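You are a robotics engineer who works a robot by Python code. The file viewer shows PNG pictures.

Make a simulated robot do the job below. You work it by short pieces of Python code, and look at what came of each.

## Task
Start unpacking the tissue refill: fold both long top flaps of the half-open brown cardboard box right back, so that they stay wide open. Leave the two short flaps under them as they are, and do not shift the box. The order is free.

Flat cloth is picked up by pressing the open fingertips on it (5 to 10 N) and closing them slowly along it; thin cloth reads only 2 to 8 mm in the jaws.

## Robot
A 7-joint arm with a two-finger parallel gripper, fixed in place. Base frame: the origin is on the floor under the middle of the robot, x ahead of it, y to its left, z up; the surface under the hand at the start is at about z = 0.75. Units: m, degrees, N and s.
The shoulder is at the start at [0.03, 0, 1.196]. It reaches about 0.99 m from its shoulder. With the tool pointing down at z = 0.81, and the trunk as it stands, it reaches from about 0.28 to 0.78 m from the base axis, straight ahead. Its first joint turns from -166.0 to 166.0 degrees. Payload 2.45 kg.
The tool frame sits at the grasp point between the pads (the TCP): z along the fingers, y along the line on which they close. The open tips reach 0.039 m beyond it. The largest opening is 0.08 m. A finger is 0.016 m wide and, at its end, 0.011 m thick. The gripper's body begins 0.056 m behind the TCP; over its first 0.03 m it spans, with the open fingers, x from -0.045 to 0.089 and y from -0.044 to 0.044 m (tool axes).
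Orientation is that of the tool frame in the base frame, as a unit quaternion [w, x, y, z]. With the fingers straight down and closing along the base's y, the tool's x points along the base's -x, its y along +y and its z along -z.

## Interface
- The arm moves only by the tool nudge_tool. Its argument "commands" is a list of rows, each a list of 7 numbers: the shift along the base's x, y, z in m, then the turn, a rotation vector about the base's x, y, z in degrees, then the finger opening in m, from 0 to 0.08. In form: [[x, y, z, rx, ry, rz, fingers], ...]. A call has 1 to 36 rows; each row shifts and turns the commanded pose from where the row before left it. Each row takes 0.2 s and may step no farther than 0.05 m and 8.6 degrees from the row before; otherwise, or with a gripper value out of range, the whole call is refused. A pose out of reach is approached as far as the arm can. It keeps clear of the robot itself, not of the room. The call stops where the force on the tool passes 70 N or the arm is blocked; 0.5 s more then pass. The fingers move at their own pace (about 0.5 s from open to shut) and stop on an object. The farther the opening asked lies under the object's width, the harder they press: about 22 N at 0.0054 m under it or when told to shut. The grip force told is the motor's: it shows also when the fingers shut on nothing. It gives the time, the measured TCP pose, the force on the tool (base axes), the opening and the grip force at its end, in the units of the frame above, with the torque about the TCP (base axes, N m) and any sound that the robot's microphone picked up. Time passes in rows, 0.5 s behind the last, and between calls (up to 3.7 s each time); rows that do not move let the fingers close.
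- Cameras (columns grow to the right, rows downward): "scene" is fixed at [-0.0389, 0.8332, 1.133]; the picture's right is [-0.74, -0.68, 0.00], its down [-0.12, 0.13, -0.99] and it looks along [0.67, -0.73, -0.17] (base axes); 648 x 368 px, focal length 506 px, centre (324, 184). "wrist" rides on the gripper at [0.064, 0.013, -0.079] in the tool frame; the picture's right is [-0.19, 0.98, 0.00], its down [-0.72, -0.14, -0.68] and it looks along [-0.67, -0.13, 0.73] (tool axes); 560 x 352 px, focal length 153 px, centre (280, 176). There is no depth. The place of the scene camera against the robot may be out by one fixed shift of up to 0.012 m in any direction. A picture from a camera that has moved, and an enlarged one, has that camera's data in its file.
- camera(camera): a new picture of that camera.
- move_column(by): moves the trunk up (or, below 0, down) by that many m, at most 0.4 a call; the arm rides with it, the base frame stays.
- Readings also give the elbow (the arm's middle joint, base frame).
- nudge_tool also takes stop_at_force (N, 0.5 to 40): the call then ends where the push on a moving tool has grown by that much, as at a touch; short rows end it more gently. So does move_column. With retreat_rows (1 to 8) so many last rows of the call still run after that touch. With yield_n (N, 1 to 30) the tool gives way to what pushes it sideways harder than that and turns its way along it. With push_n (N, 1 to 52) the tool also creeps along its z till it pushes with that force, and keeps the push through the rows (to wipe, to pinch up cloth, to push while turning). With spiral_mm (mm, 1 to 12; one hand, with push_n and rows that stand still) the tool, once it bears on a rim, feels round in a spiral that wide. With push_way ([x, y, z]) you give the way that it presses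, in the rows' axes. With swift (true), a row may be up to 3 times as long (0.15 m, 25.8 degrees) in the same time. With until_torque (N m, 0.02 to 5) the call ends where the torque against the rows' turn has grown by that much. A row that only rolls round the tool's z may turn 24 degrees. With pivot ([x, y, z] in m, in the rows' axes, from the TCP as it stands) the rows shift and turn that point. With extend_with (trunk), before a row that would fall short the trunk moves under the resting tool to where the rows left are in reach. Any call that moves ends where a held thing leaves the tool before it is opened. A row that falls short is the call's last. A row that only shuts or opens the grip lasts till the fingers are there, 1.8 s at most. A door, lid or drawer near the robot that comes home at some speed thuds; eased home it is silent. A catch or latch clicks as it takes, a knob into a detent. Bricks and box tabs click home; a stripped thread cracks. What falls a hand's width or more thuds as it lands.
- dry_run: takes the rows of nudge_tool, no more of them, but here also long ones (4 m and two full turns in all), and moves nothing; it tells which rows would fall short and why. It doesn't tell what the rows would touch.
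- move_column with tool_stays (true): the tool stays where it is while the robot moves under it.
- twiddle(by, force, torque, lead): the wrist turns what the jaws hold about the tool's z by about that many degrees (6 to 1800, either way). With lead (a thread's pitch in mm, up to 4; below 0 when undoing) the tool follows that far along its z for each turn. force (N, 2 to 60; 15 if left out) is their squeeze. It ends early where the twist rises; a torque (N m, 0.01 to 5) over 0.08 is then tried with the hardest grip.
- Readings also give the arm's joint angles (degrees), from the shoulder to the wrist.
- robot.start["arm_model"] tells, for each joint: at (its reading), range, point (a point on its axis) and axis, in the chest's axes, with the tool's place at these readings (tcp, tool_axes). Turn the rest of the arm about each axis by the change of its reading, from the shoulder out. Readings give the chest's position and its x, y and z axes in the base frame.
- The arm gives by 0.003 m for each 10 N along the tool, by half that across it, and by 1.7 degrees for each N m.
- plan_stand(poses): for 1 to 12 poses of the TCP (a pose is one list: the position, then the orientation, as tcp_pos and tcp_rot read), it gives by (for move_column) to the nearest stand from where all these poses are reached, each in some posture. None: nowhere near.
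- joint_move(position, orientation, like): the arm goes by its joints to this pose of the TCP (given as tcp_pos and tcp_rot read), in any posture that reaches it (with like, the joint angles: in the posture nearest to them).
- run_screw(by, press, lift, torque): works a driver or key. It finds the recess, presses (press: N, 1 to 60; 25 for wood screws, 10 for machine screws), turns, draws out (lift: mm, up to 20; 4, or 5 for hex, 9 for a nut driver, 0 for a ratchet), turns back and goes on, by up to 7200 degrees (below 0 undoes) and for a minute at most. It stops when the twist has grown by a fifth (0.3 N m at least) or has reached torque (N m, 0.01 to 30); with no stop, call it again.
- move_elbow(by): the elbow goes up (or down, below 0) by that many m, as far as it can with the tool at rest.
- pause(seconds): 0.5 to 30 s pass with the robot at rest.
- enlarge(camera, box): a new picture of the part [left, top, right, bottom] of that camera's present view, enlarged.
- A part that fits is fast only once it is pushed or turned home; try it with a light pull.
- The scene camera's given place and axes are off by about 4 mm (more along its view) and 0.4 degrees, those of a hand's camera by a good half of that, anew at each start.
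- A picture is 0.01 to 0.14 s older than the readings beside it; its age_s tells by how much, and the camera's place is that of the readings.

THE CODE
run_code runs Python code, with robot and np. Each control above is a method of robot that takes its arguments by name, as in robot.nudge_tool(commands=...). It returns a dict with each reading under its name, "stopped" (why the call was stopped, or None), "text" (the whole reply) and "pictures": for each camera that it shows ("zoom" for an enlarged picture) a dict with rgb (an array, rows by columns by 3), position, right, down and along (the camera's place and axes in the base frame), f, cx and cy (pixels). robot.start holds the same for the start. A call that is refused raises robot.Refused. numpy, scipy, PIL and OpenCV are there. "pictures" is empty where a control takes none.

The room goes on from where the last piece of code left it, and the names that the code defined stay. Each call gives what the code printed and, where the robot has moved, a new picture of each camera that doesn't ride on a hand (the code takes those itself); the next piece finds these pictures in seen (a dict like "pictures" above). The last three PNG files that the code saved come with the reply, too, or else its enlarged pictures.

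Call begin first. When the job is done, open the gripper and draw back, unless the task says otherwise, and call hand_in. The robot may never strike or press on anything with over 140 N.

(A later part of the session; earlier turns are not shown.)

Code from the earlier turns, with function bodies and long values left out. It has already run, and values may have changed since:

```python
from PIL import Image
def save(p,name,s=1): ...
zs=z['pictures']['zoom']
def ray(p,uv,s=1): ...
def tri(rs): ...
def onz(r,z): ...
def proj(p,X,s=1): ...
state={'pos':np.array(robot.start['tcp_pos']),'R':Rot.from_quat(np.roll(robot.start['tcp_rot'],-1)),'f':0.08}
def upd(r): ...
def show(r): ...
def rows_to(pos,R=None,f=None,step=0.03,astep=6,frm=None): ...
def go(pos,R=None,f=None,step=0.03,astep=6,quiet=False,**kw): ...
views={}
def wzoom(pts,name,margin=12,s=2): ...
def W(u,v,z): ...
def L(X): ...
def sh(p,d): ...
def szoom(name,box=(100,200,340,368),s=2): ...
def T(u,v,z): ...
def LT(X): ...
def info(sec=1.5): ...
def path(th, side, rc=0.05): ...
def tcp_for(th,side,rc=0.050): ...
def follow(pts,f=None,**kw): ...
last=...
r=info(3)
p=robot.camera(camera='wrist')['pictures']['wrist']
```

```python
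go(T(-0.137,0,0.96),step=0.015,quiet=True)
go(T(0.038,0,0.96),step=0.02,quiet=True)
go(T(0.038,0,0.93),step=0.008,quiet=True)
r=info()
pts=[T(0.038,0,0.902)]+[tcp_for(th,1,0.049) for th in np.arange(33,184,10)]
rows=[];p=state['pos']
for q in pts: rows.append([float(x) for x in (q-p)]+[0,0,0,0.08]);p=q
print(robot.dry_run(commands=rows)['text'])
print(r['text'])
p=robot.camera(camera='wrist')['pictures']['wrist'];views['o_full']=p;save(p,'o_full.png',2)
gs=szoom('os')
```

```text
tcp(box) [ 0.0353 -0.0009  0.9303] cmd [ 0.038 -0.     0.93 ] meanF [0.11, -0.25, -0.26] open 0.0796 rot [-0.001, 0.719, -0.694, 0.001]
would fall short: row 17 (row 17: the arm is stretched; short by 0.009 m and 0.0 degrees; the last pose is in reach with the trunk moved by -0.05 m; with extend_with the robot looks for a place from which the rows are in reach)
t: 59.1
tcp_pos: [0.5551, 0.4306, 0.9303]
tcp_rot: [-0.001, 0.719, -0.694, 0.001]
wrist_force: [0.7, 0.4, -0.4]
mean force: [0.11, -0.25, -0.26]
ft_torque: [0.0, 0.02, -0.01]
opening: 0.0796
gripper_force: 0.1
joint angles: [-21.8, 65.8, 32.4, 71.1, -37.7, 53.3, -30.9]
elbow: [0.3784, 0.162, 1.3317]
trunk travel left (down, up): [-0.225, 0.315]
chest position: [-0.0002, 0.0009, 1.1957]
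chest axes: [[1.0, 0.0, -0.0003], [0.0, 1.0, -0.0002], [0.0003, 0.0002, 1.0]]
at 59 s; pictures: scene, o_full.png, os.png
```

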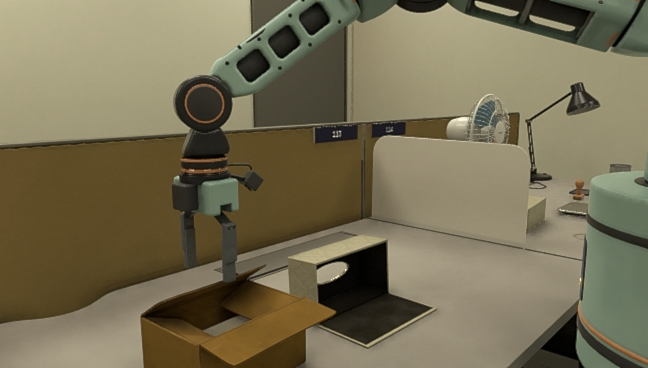

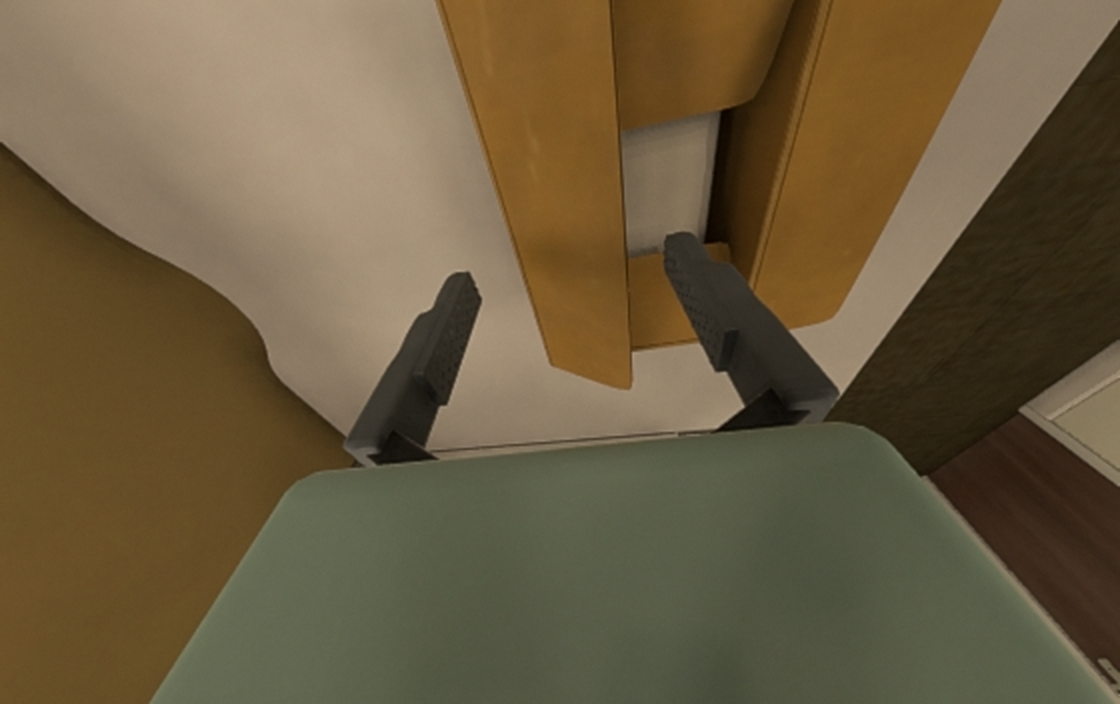

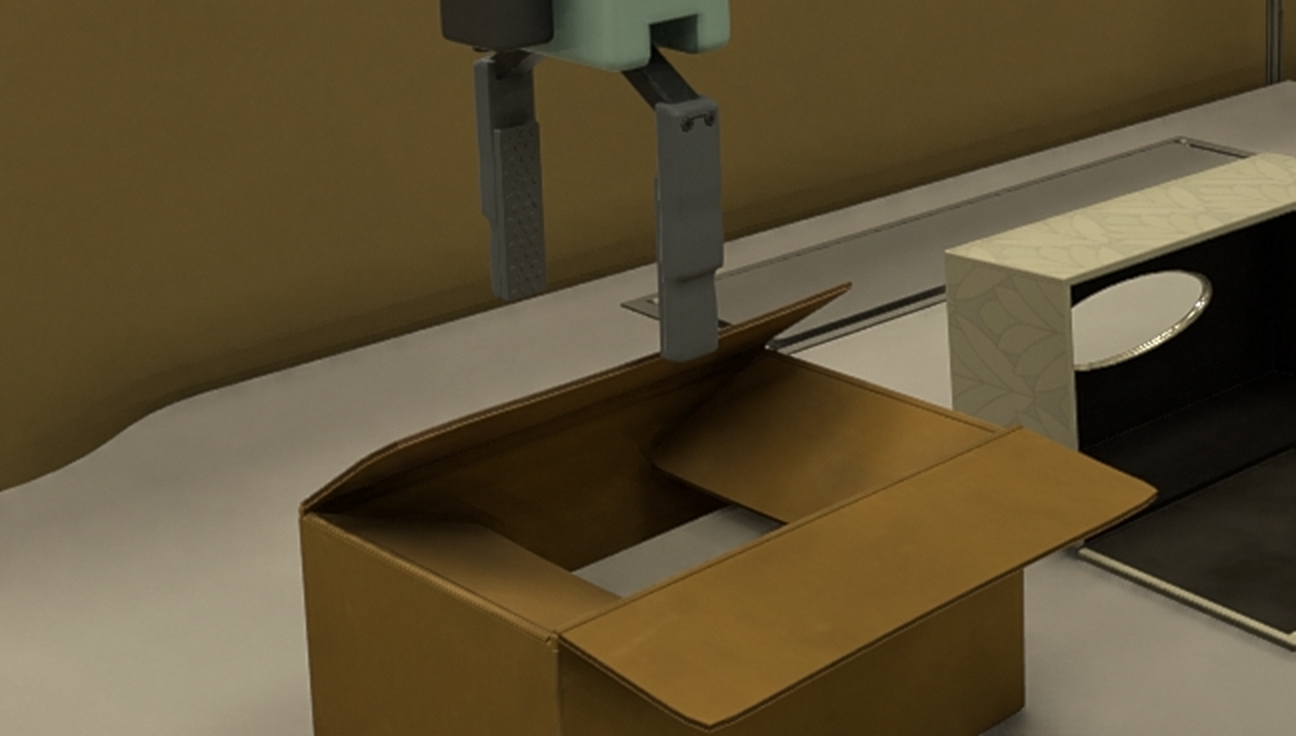

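```python
for uv in [(400,335),(800,232),(1100,130),(160,408),(20,485)]:
    print(uv,onz(ray(gs,uv,2),0.75))
go(T(0.038,0,0.98),step=0.015,quiet=True)
r=robot.move_column(by=-0.10,tool_stays=True);print(r['text'])
print(LT(r['tcp_pos']),LT(state['pos']))
r=robot.nudge_tool(commands=[[0,0,0,0,0,0,0.08]]*2);print(LT(r['tcp_pos']),r['tcp_rot'])
pts=[T(0.038,0,0.94),T(0.038,0,0.902)]+[tcp_for(th,1,0.049) for th in np.arange(33,184,10)]
rows=[];p=state['pos']
for q in pts: rows.append([float(x) for x in (q-p)]+[0,0,0,0.08]);p=q
print(robot.dry_run(commands=rows)['text'])
```

```text
(400, 335) [0.9403 0.2903 0.75  ]
(800, 232) [0.9232 0.0451 0.75  ]
(1100, 130) [ 0.9486 -0.2388  0.75  ]
(160, 408) [0.9351 0.4151 0.75  ]
(20, 485) [0.8953 0.4934 0.75  ]
t: 62.5
tcp_pos: [0.5567, 0.4289, 0.9798]
tcp_rot: [-0.001, 0.719, -0.694, 0.001]
wrist_force: [-0.2, 0.6, 0.1]
ft_torque: [0.03, -0.03, 0.03]
opening: 0.0796
gripper_force: 0.1
joint angles: [-19.6, 54.5, 37.2, 69.9, -32.7, 65.8, -33.9]
elbow: [0.3505, 0.1393, 1.3091]
trunk travel left (down, up): [-0.125, 0.415]
chest position: [0.0009, 0.0004, 1.0984]
chest axes: [[1.0, 0.0, -0.0003], [0.0, 1.0, -0.0001], [0.0003, 0.0001, 1.0]]
[ 0.0369 -0.0027  0.9798] [ 0.038 -0.     0.98 ]
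[ 0.0369 -0.0026  0.9795] [-0.001, 0.719, -0.694, 0.001]
every row is in reach
at 63 s; pictures: scene
```

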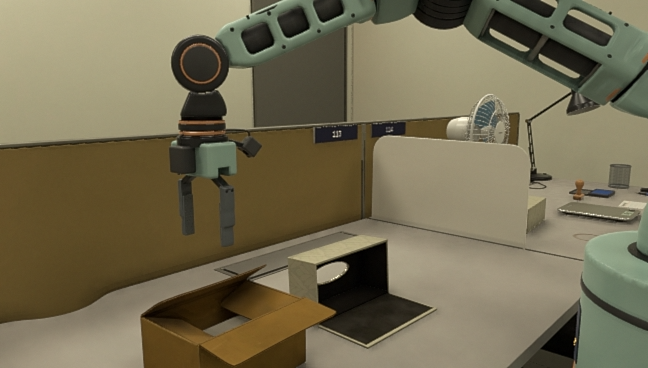

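```python
go(T(0.040,0,0.93),step=0.01,quiet=True)
r=go(T(0.040,0,0.901),step=0.004,stop_at_force=3,quiet=True);print(r['stopped'])
r=info()
if r['stopped'] is None and np.linalg.norm(r['mean force'])<0.6:
    follow([T(0.044,0,0.901)]+[tcp_for(th,1,0.049) for th in np.arange(33,60,2.0)],stop_at_force=3)
    r=info()
p=robot.camera(camera='wrist')['pictures']['wrist'];views['p_full']=p;save(p,'p_full.png',2)
gs=szoom('ps')
```

```text
None
tcp(box) [ 0.0381 -0.0029  0.9019] cmd [ 0.04  -0.     0.901] meanF [0.13, 0.01, 0.01] open 0.0796 rot [-0.001, 0.719, -0.694, 0.001]
stopped None []
tcp(box) [ 0.0664 -0.0026  0.9242] cmd [ 0.069  -0.      0.9245] meanF [-0.13, 0.12, -0.11] open 0.0796 rot [-0.001, 0.719, -0.694, 0.001]
at 73 s; pictures: scene, p_full.png, ps.png
```

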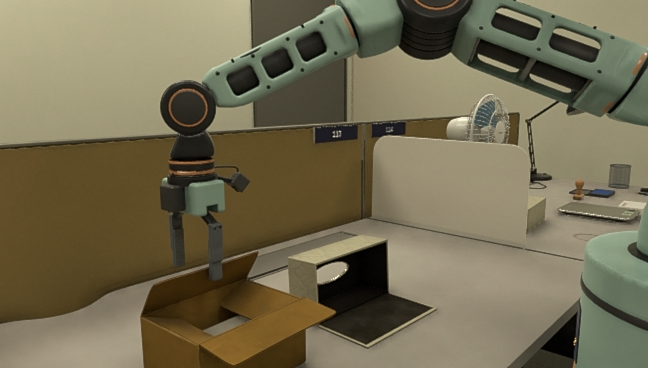

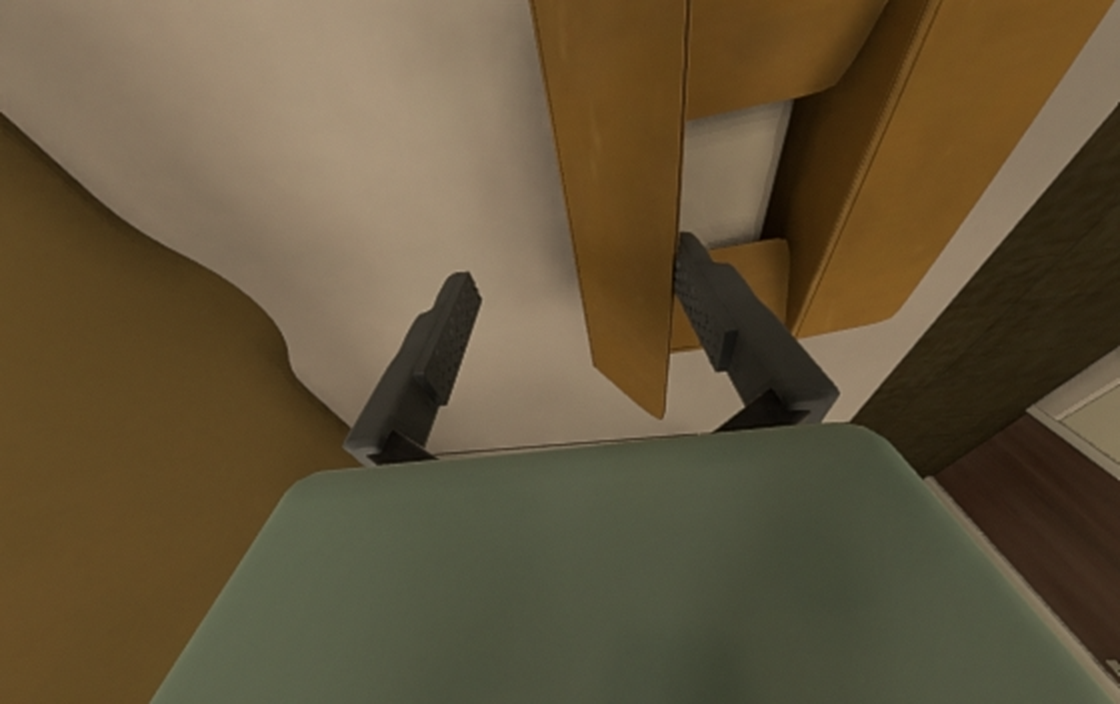

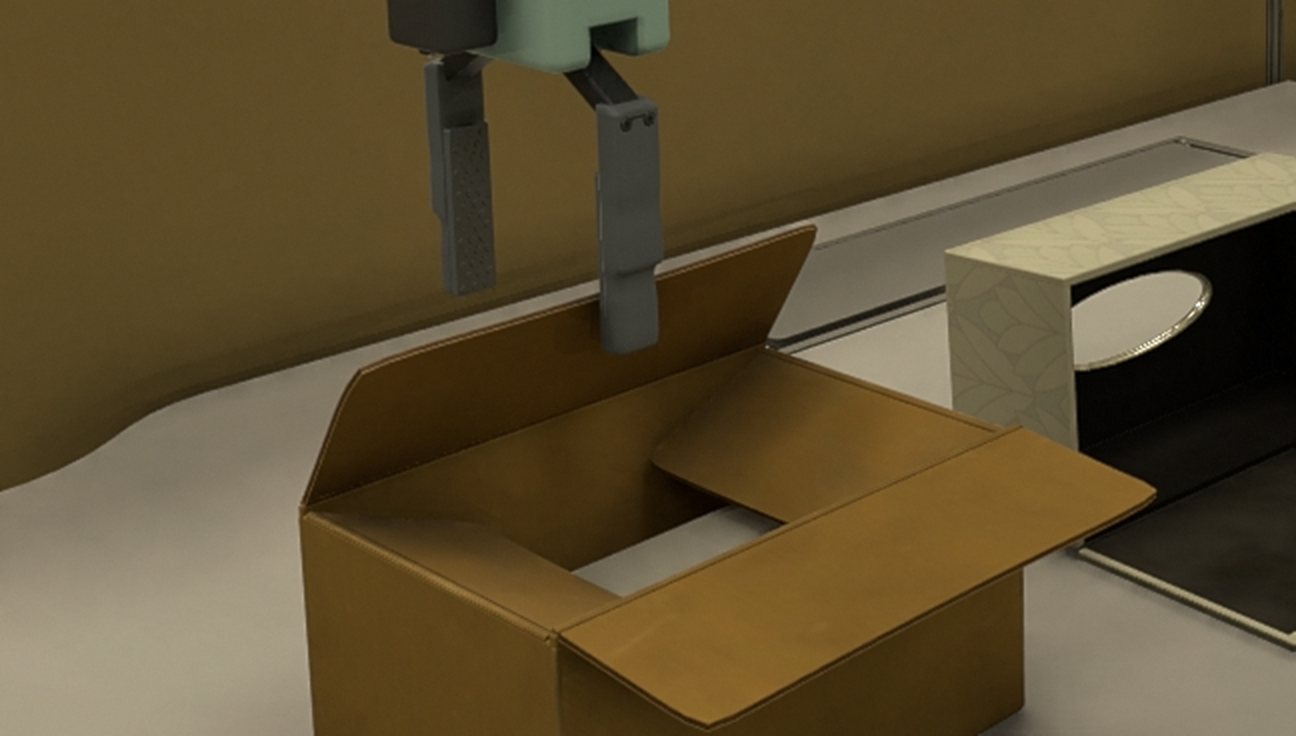

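```python
rr=follow([tcp_for(th,1,0.049) for th in np.arange(61.5,120.1,2.5)],stop_at_force=3)
r=info()
gs=szoom('qs')
if rr['stopped'] is None and np.linalg.norm(r['mean force'])<0.7:
    follow([tcp_for(th,1,0.049) for th in np.arange(123,174.1,3)],stop_at_force=2.5)
    r=info()
p=robot.camera(camera='wrist')['pictures']['wrist'];views['r_full']=p;save(p,'r_full.png',2)
gs=szoom('rs')
```

```text
stopped None []
tcp(box) [ 0.1262 -0.0018  0.9305] cmd [ 0.1272 -0.      0.9306] meanF [-0.05, 0.27, 0.12] open 0.0796 rot [-0.001, 0.719, -0.694, 0.001]
stopped None []
tcp(box) [0.1565 0.0003 0.894 ] cmd [ 0.1585 -0.      0.8948] meanF [0.05, -0.04, 0.07] open 0.0796 rot [-0.001, 0.719, -0.694, 0.001]
at 85 s; pictures: scene, qs.png, r_full.png, rs.png
```

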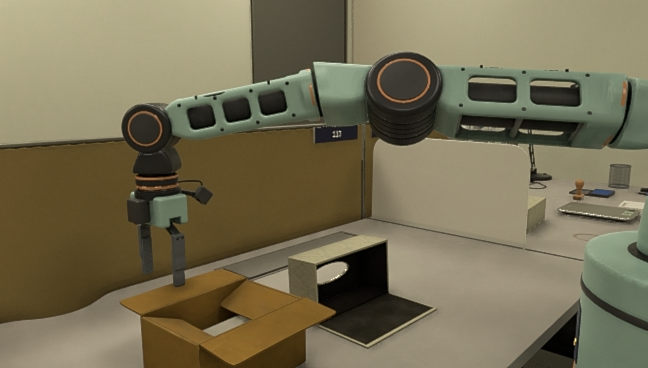

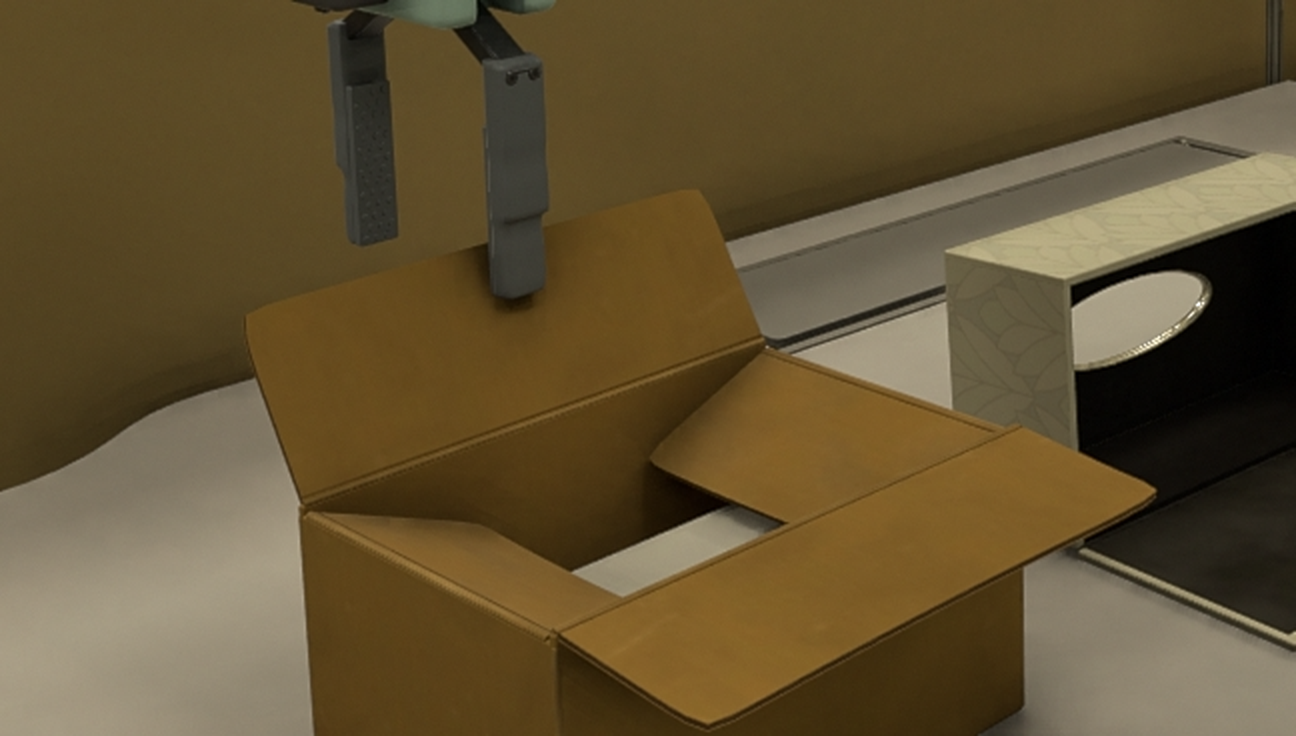

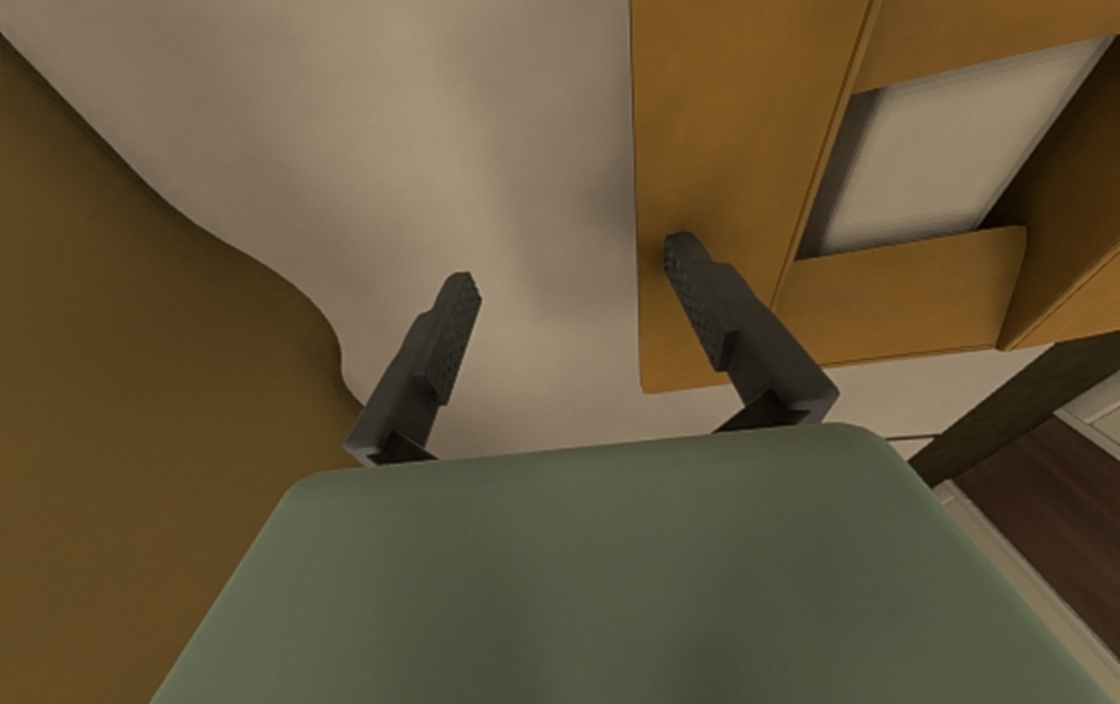

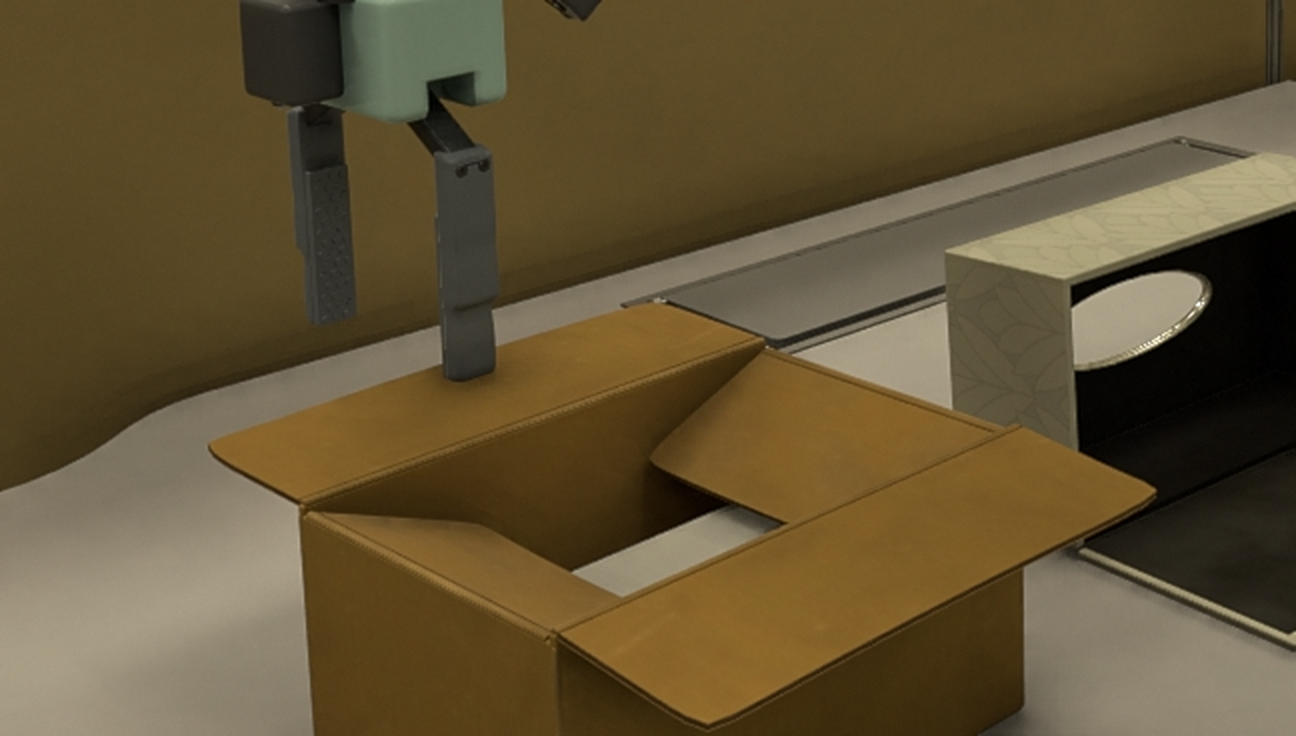

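```python
for zt in (0.892,0.8895):
    rr=go(T(0.1585,0,zt),step=0.0007,stop_at_force=1.5,quiet=True);print(rr['stopped'])
    r=info()
    if rr['stopped'] or np.linalg.norm(r['mean force'])>0.6: break
gs=szoom('ss')
go(T(0.145,0,0.93),step=0.008,quiet=True)
go(T(0.0,0,1.03),step=0.02,quiet=True)
r=info(5)
gs=szoom('ts')
t=wzoom([W(u,v,z) for u in (-0.135,0.135) for v in (-0.1,0.1) for z in (0.85,)],'t',margin=6)
```

```text
None
tcp(box) [ 0.1565 -0.0006  0.8921] cmd [ 0.1585 -0.      0.892 ] meanF [-0.04, 0.09, -0.15] open 0.0796 rot [-0.001, 0.719, -0.694, 0.001]
None
tcp(box) [ 0.1572 -0.0006  0.8889] cmd [ 0.1585 -0.      0.8895] meanF [0.03, 0.09, 0.07] open 0.0796 rot [-0.001, 0.719, -0.694, 0.001]
tcp(box) [-0.0016 -0.001   1.0294] cmd [-0.   -0.    1.03] meanF [0.01, -0.1, 0.06] open 0.0796 rot [-0.001, 0.719, -0.694, 0.001]
at 100 s; pictures: scene, ss.png, ts.png, t.png
```

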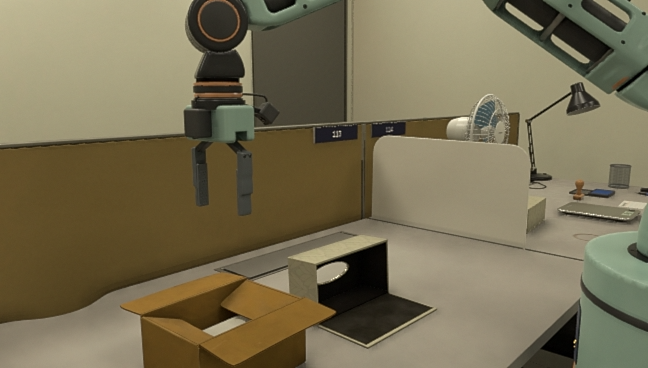

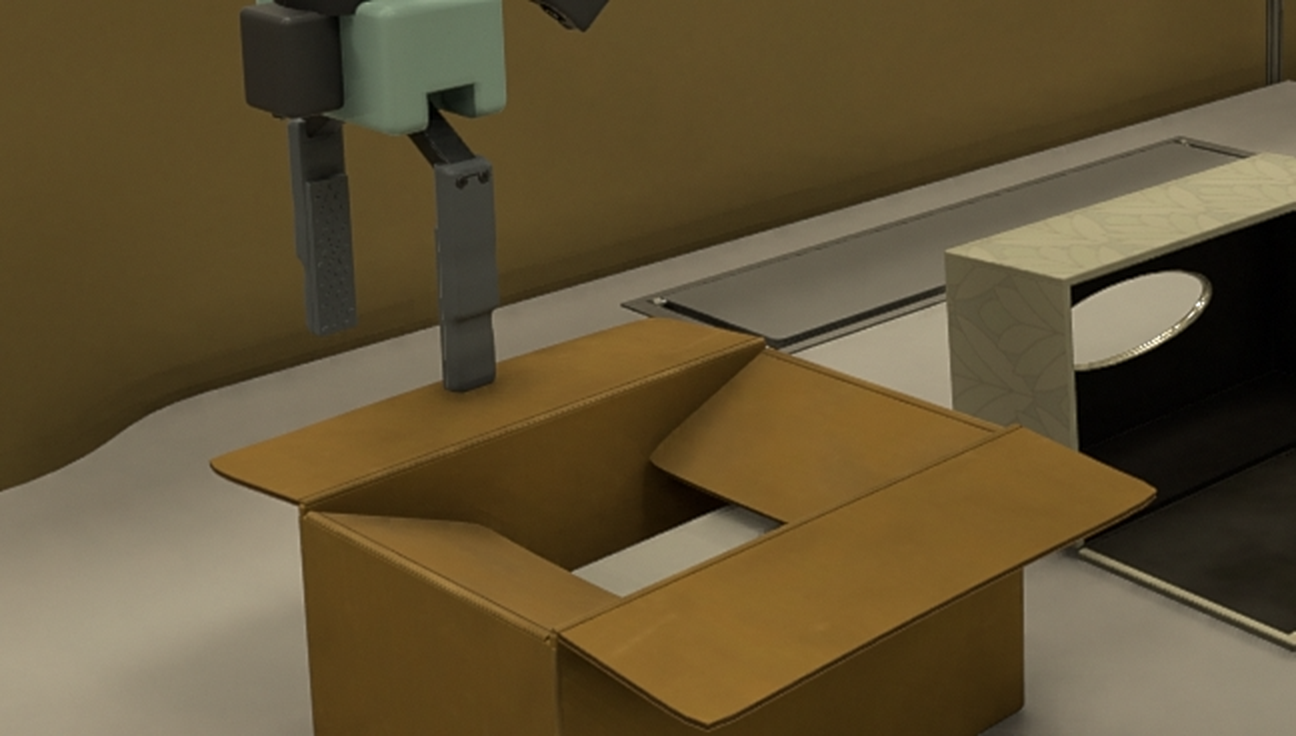

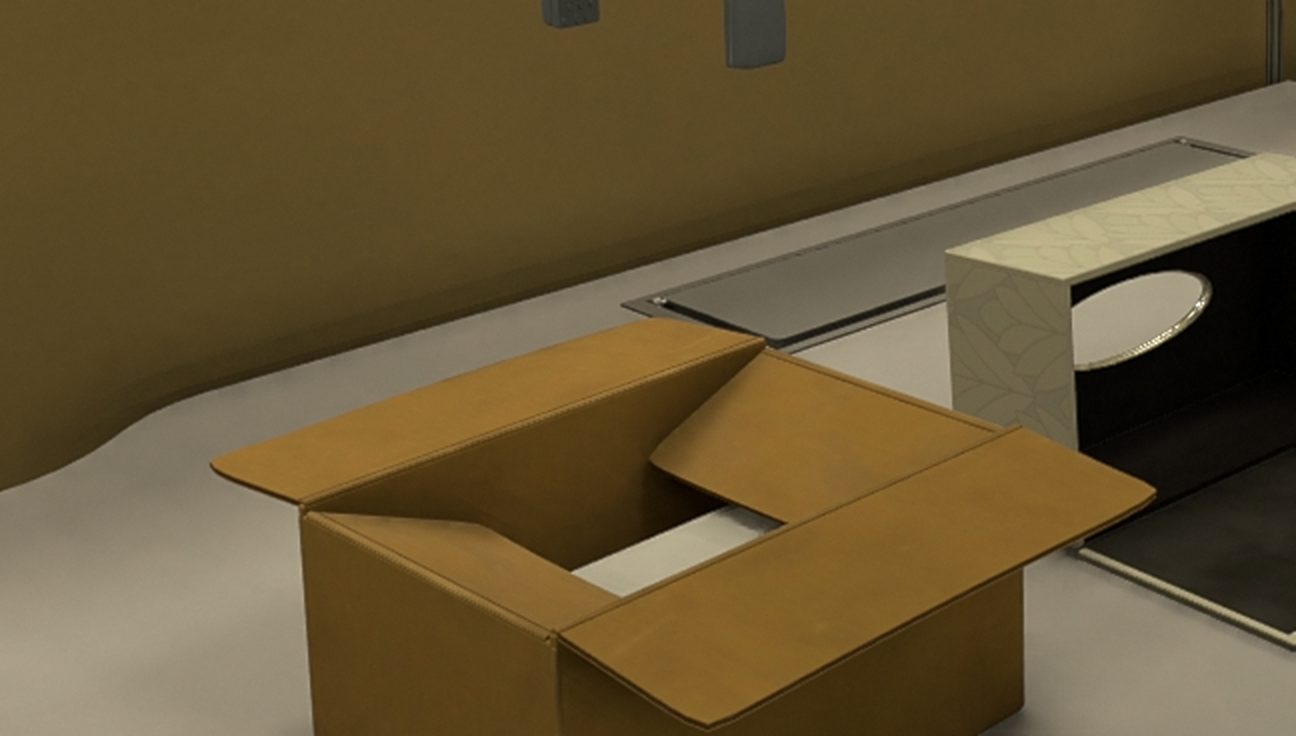

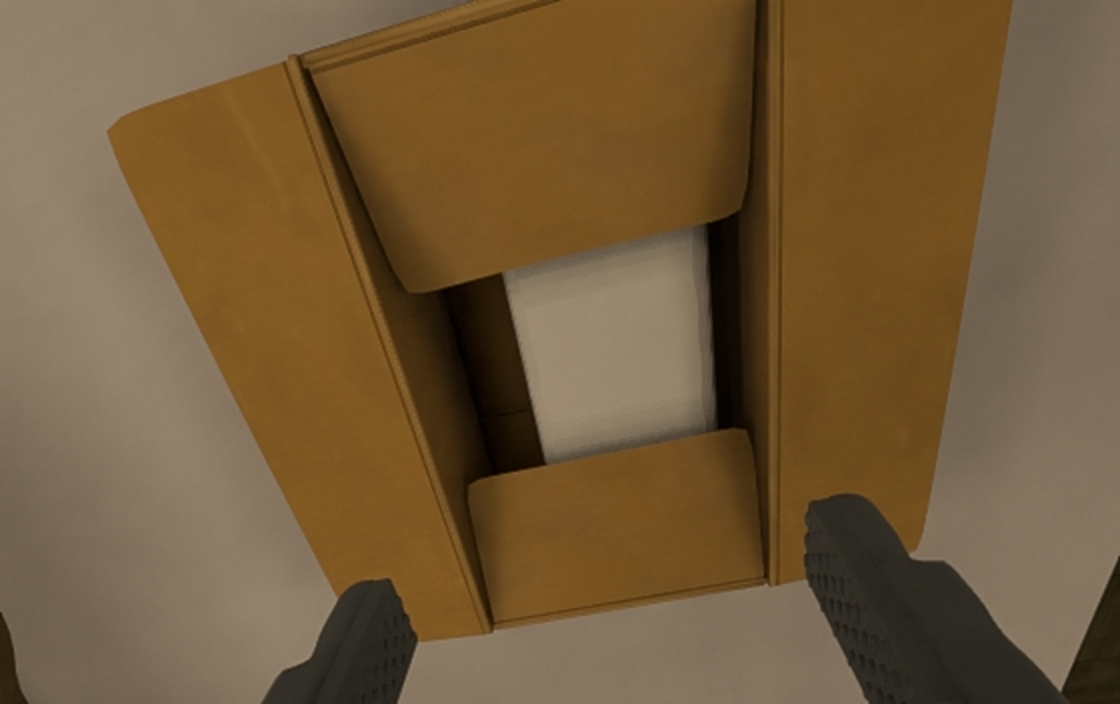

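```python
ts=views['ts']
for n,a,b in [('far tip lo',(108,131),(652,319)),('far hinge lo',(292,57),(762,340)),('near tip hi',(917,548),(708,724)),('near hinge hi',(772,584),(556,634)),('short lo corner',(412,291),(652,462)),('short hi corner',(472,484),(478,523))]:
    x,e=tri([ray(t,a,2),ray(ts,b,2)]);print(n,L(x),np.round(e,4))
# short flap free edges: intersect first-view rays with the planes of the present view
def edge_plane(p,a,b):
    o,d1=ray(p,a,2);_,d2=ray(p,b,2);return o,np.cross(d1,d2)
for nm,pl,pts in [('lo',edge_plane(t,(445,289),(715,222)),[('f',(634,428))]),('hi',edge_plane(t,(495,475),(730,428)),[('zw',(595,336))])]:
    for k,uv in pts:
        o,d=ray(views[k],uv,2);s=((pl[0]-o)@pl[1])/(d@pl[1]);print(nm,L(o+s*d))
go([0.47,0.36,1.12],step=0.03,quiet=True)
r=robot.pause(seconds=20);show(r)
us=szoom('us')
z1=robot.enlarge(camera='scene',box=[120,240,340,368])['pictures']['zoom']
Image.fromarray(((z1['rgb'].astype(int)+zs['rgb'])//2).astype('uint8')).resize((1296,736),Image.LANCZOS).save('blend.png')
```

```text
far tip lo [ 0.1257 -0.0945  0.8432] [0.0033 0.0033]
far hinge lo [ 0.0631 -0.0968  0.8496] [0.0035 0.0035]
near tip hi [-0.1272  0.0871  0.8445] [0.003 0.003]
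near hinge hi [-0.0658  0.0895  0.8491] [0.0026 0.0026]
short lo corner [ 0.0567 -0.0387  0.8221] [0.0028 0.0028]
short hi corner [0.0568 0.0319 0.8235] [0.0034 0.0034]
lo [ 0.0174 -0.0381  0.8123]
hi [-0.0096  0.0059  0.8887]
{'stopped': None, 'tcp_pos': [0.4698, 0.3609, 1.121], 'tcp_rot': [-0.001, 0.719, -0.694, 0.001], 'wrist_force': [-0.1, 0.5, 0.0], 'ft_torque': [0.03, 0.02, 0.01], 'opening': 0.0796, 'joint angles': [-8.4, 31.7, 44.9, 89.2, -23.6, 68.9, -34.4]}
at 122 s; pictures: scene, us.png, blend.png
```

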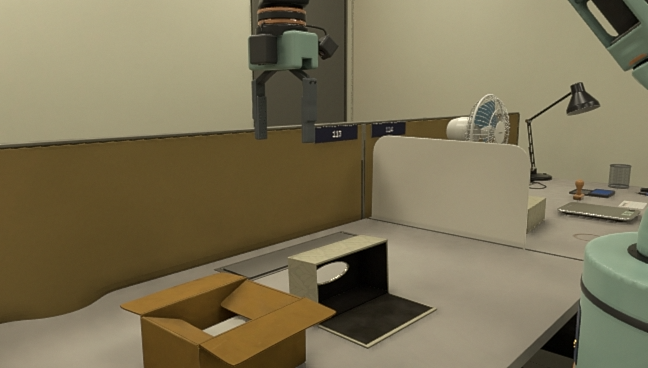

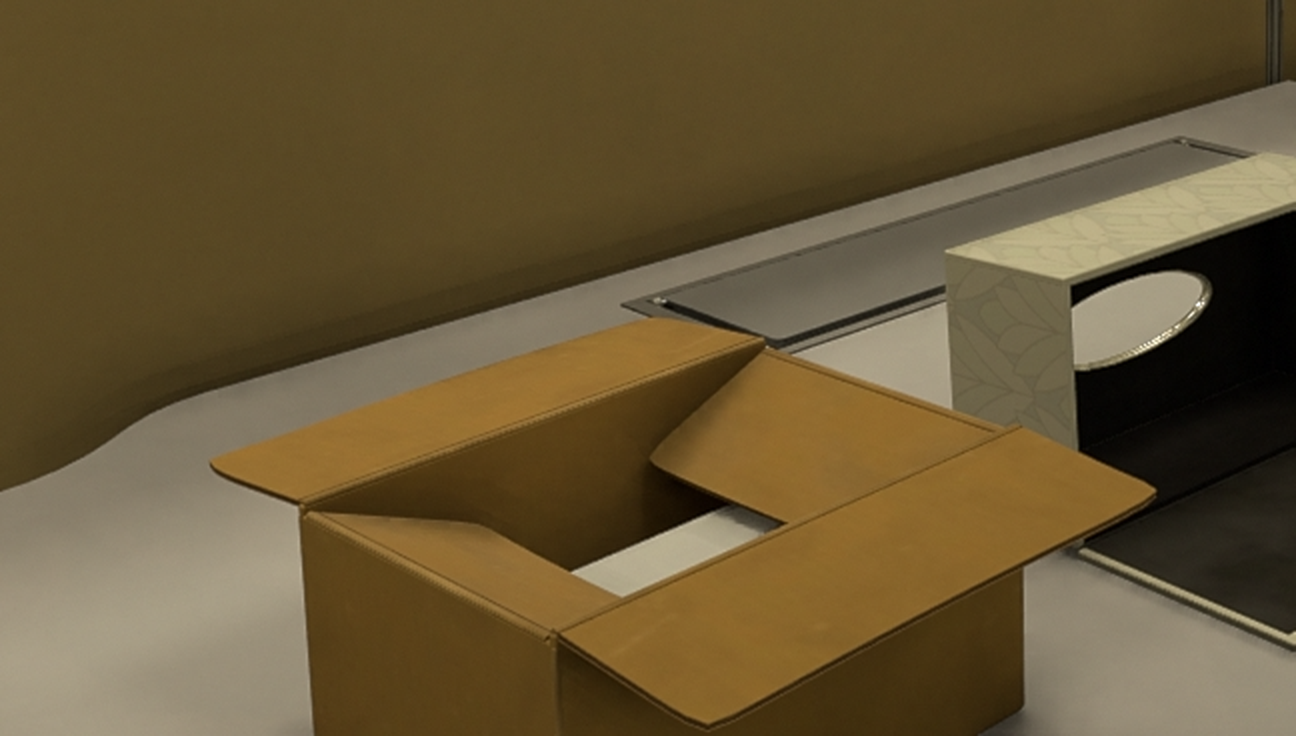

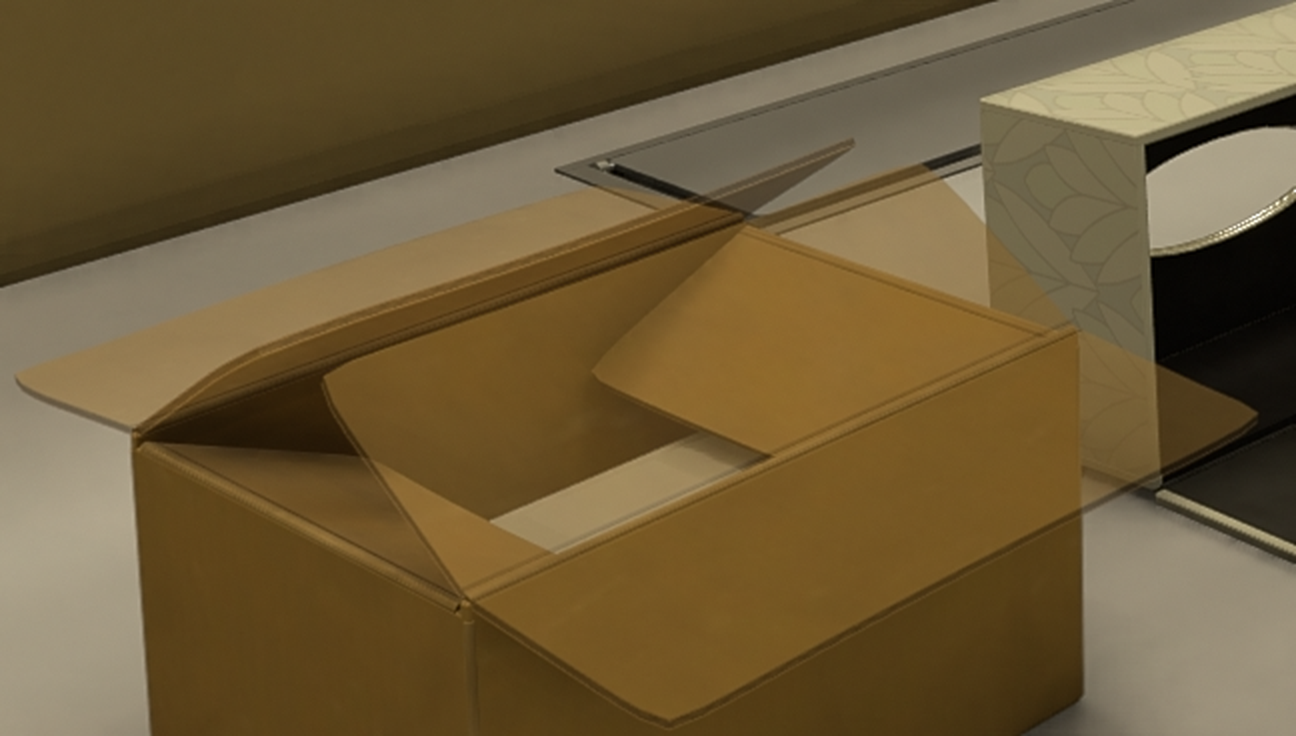

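Request:
hand_in()

```text
Handed in.
```

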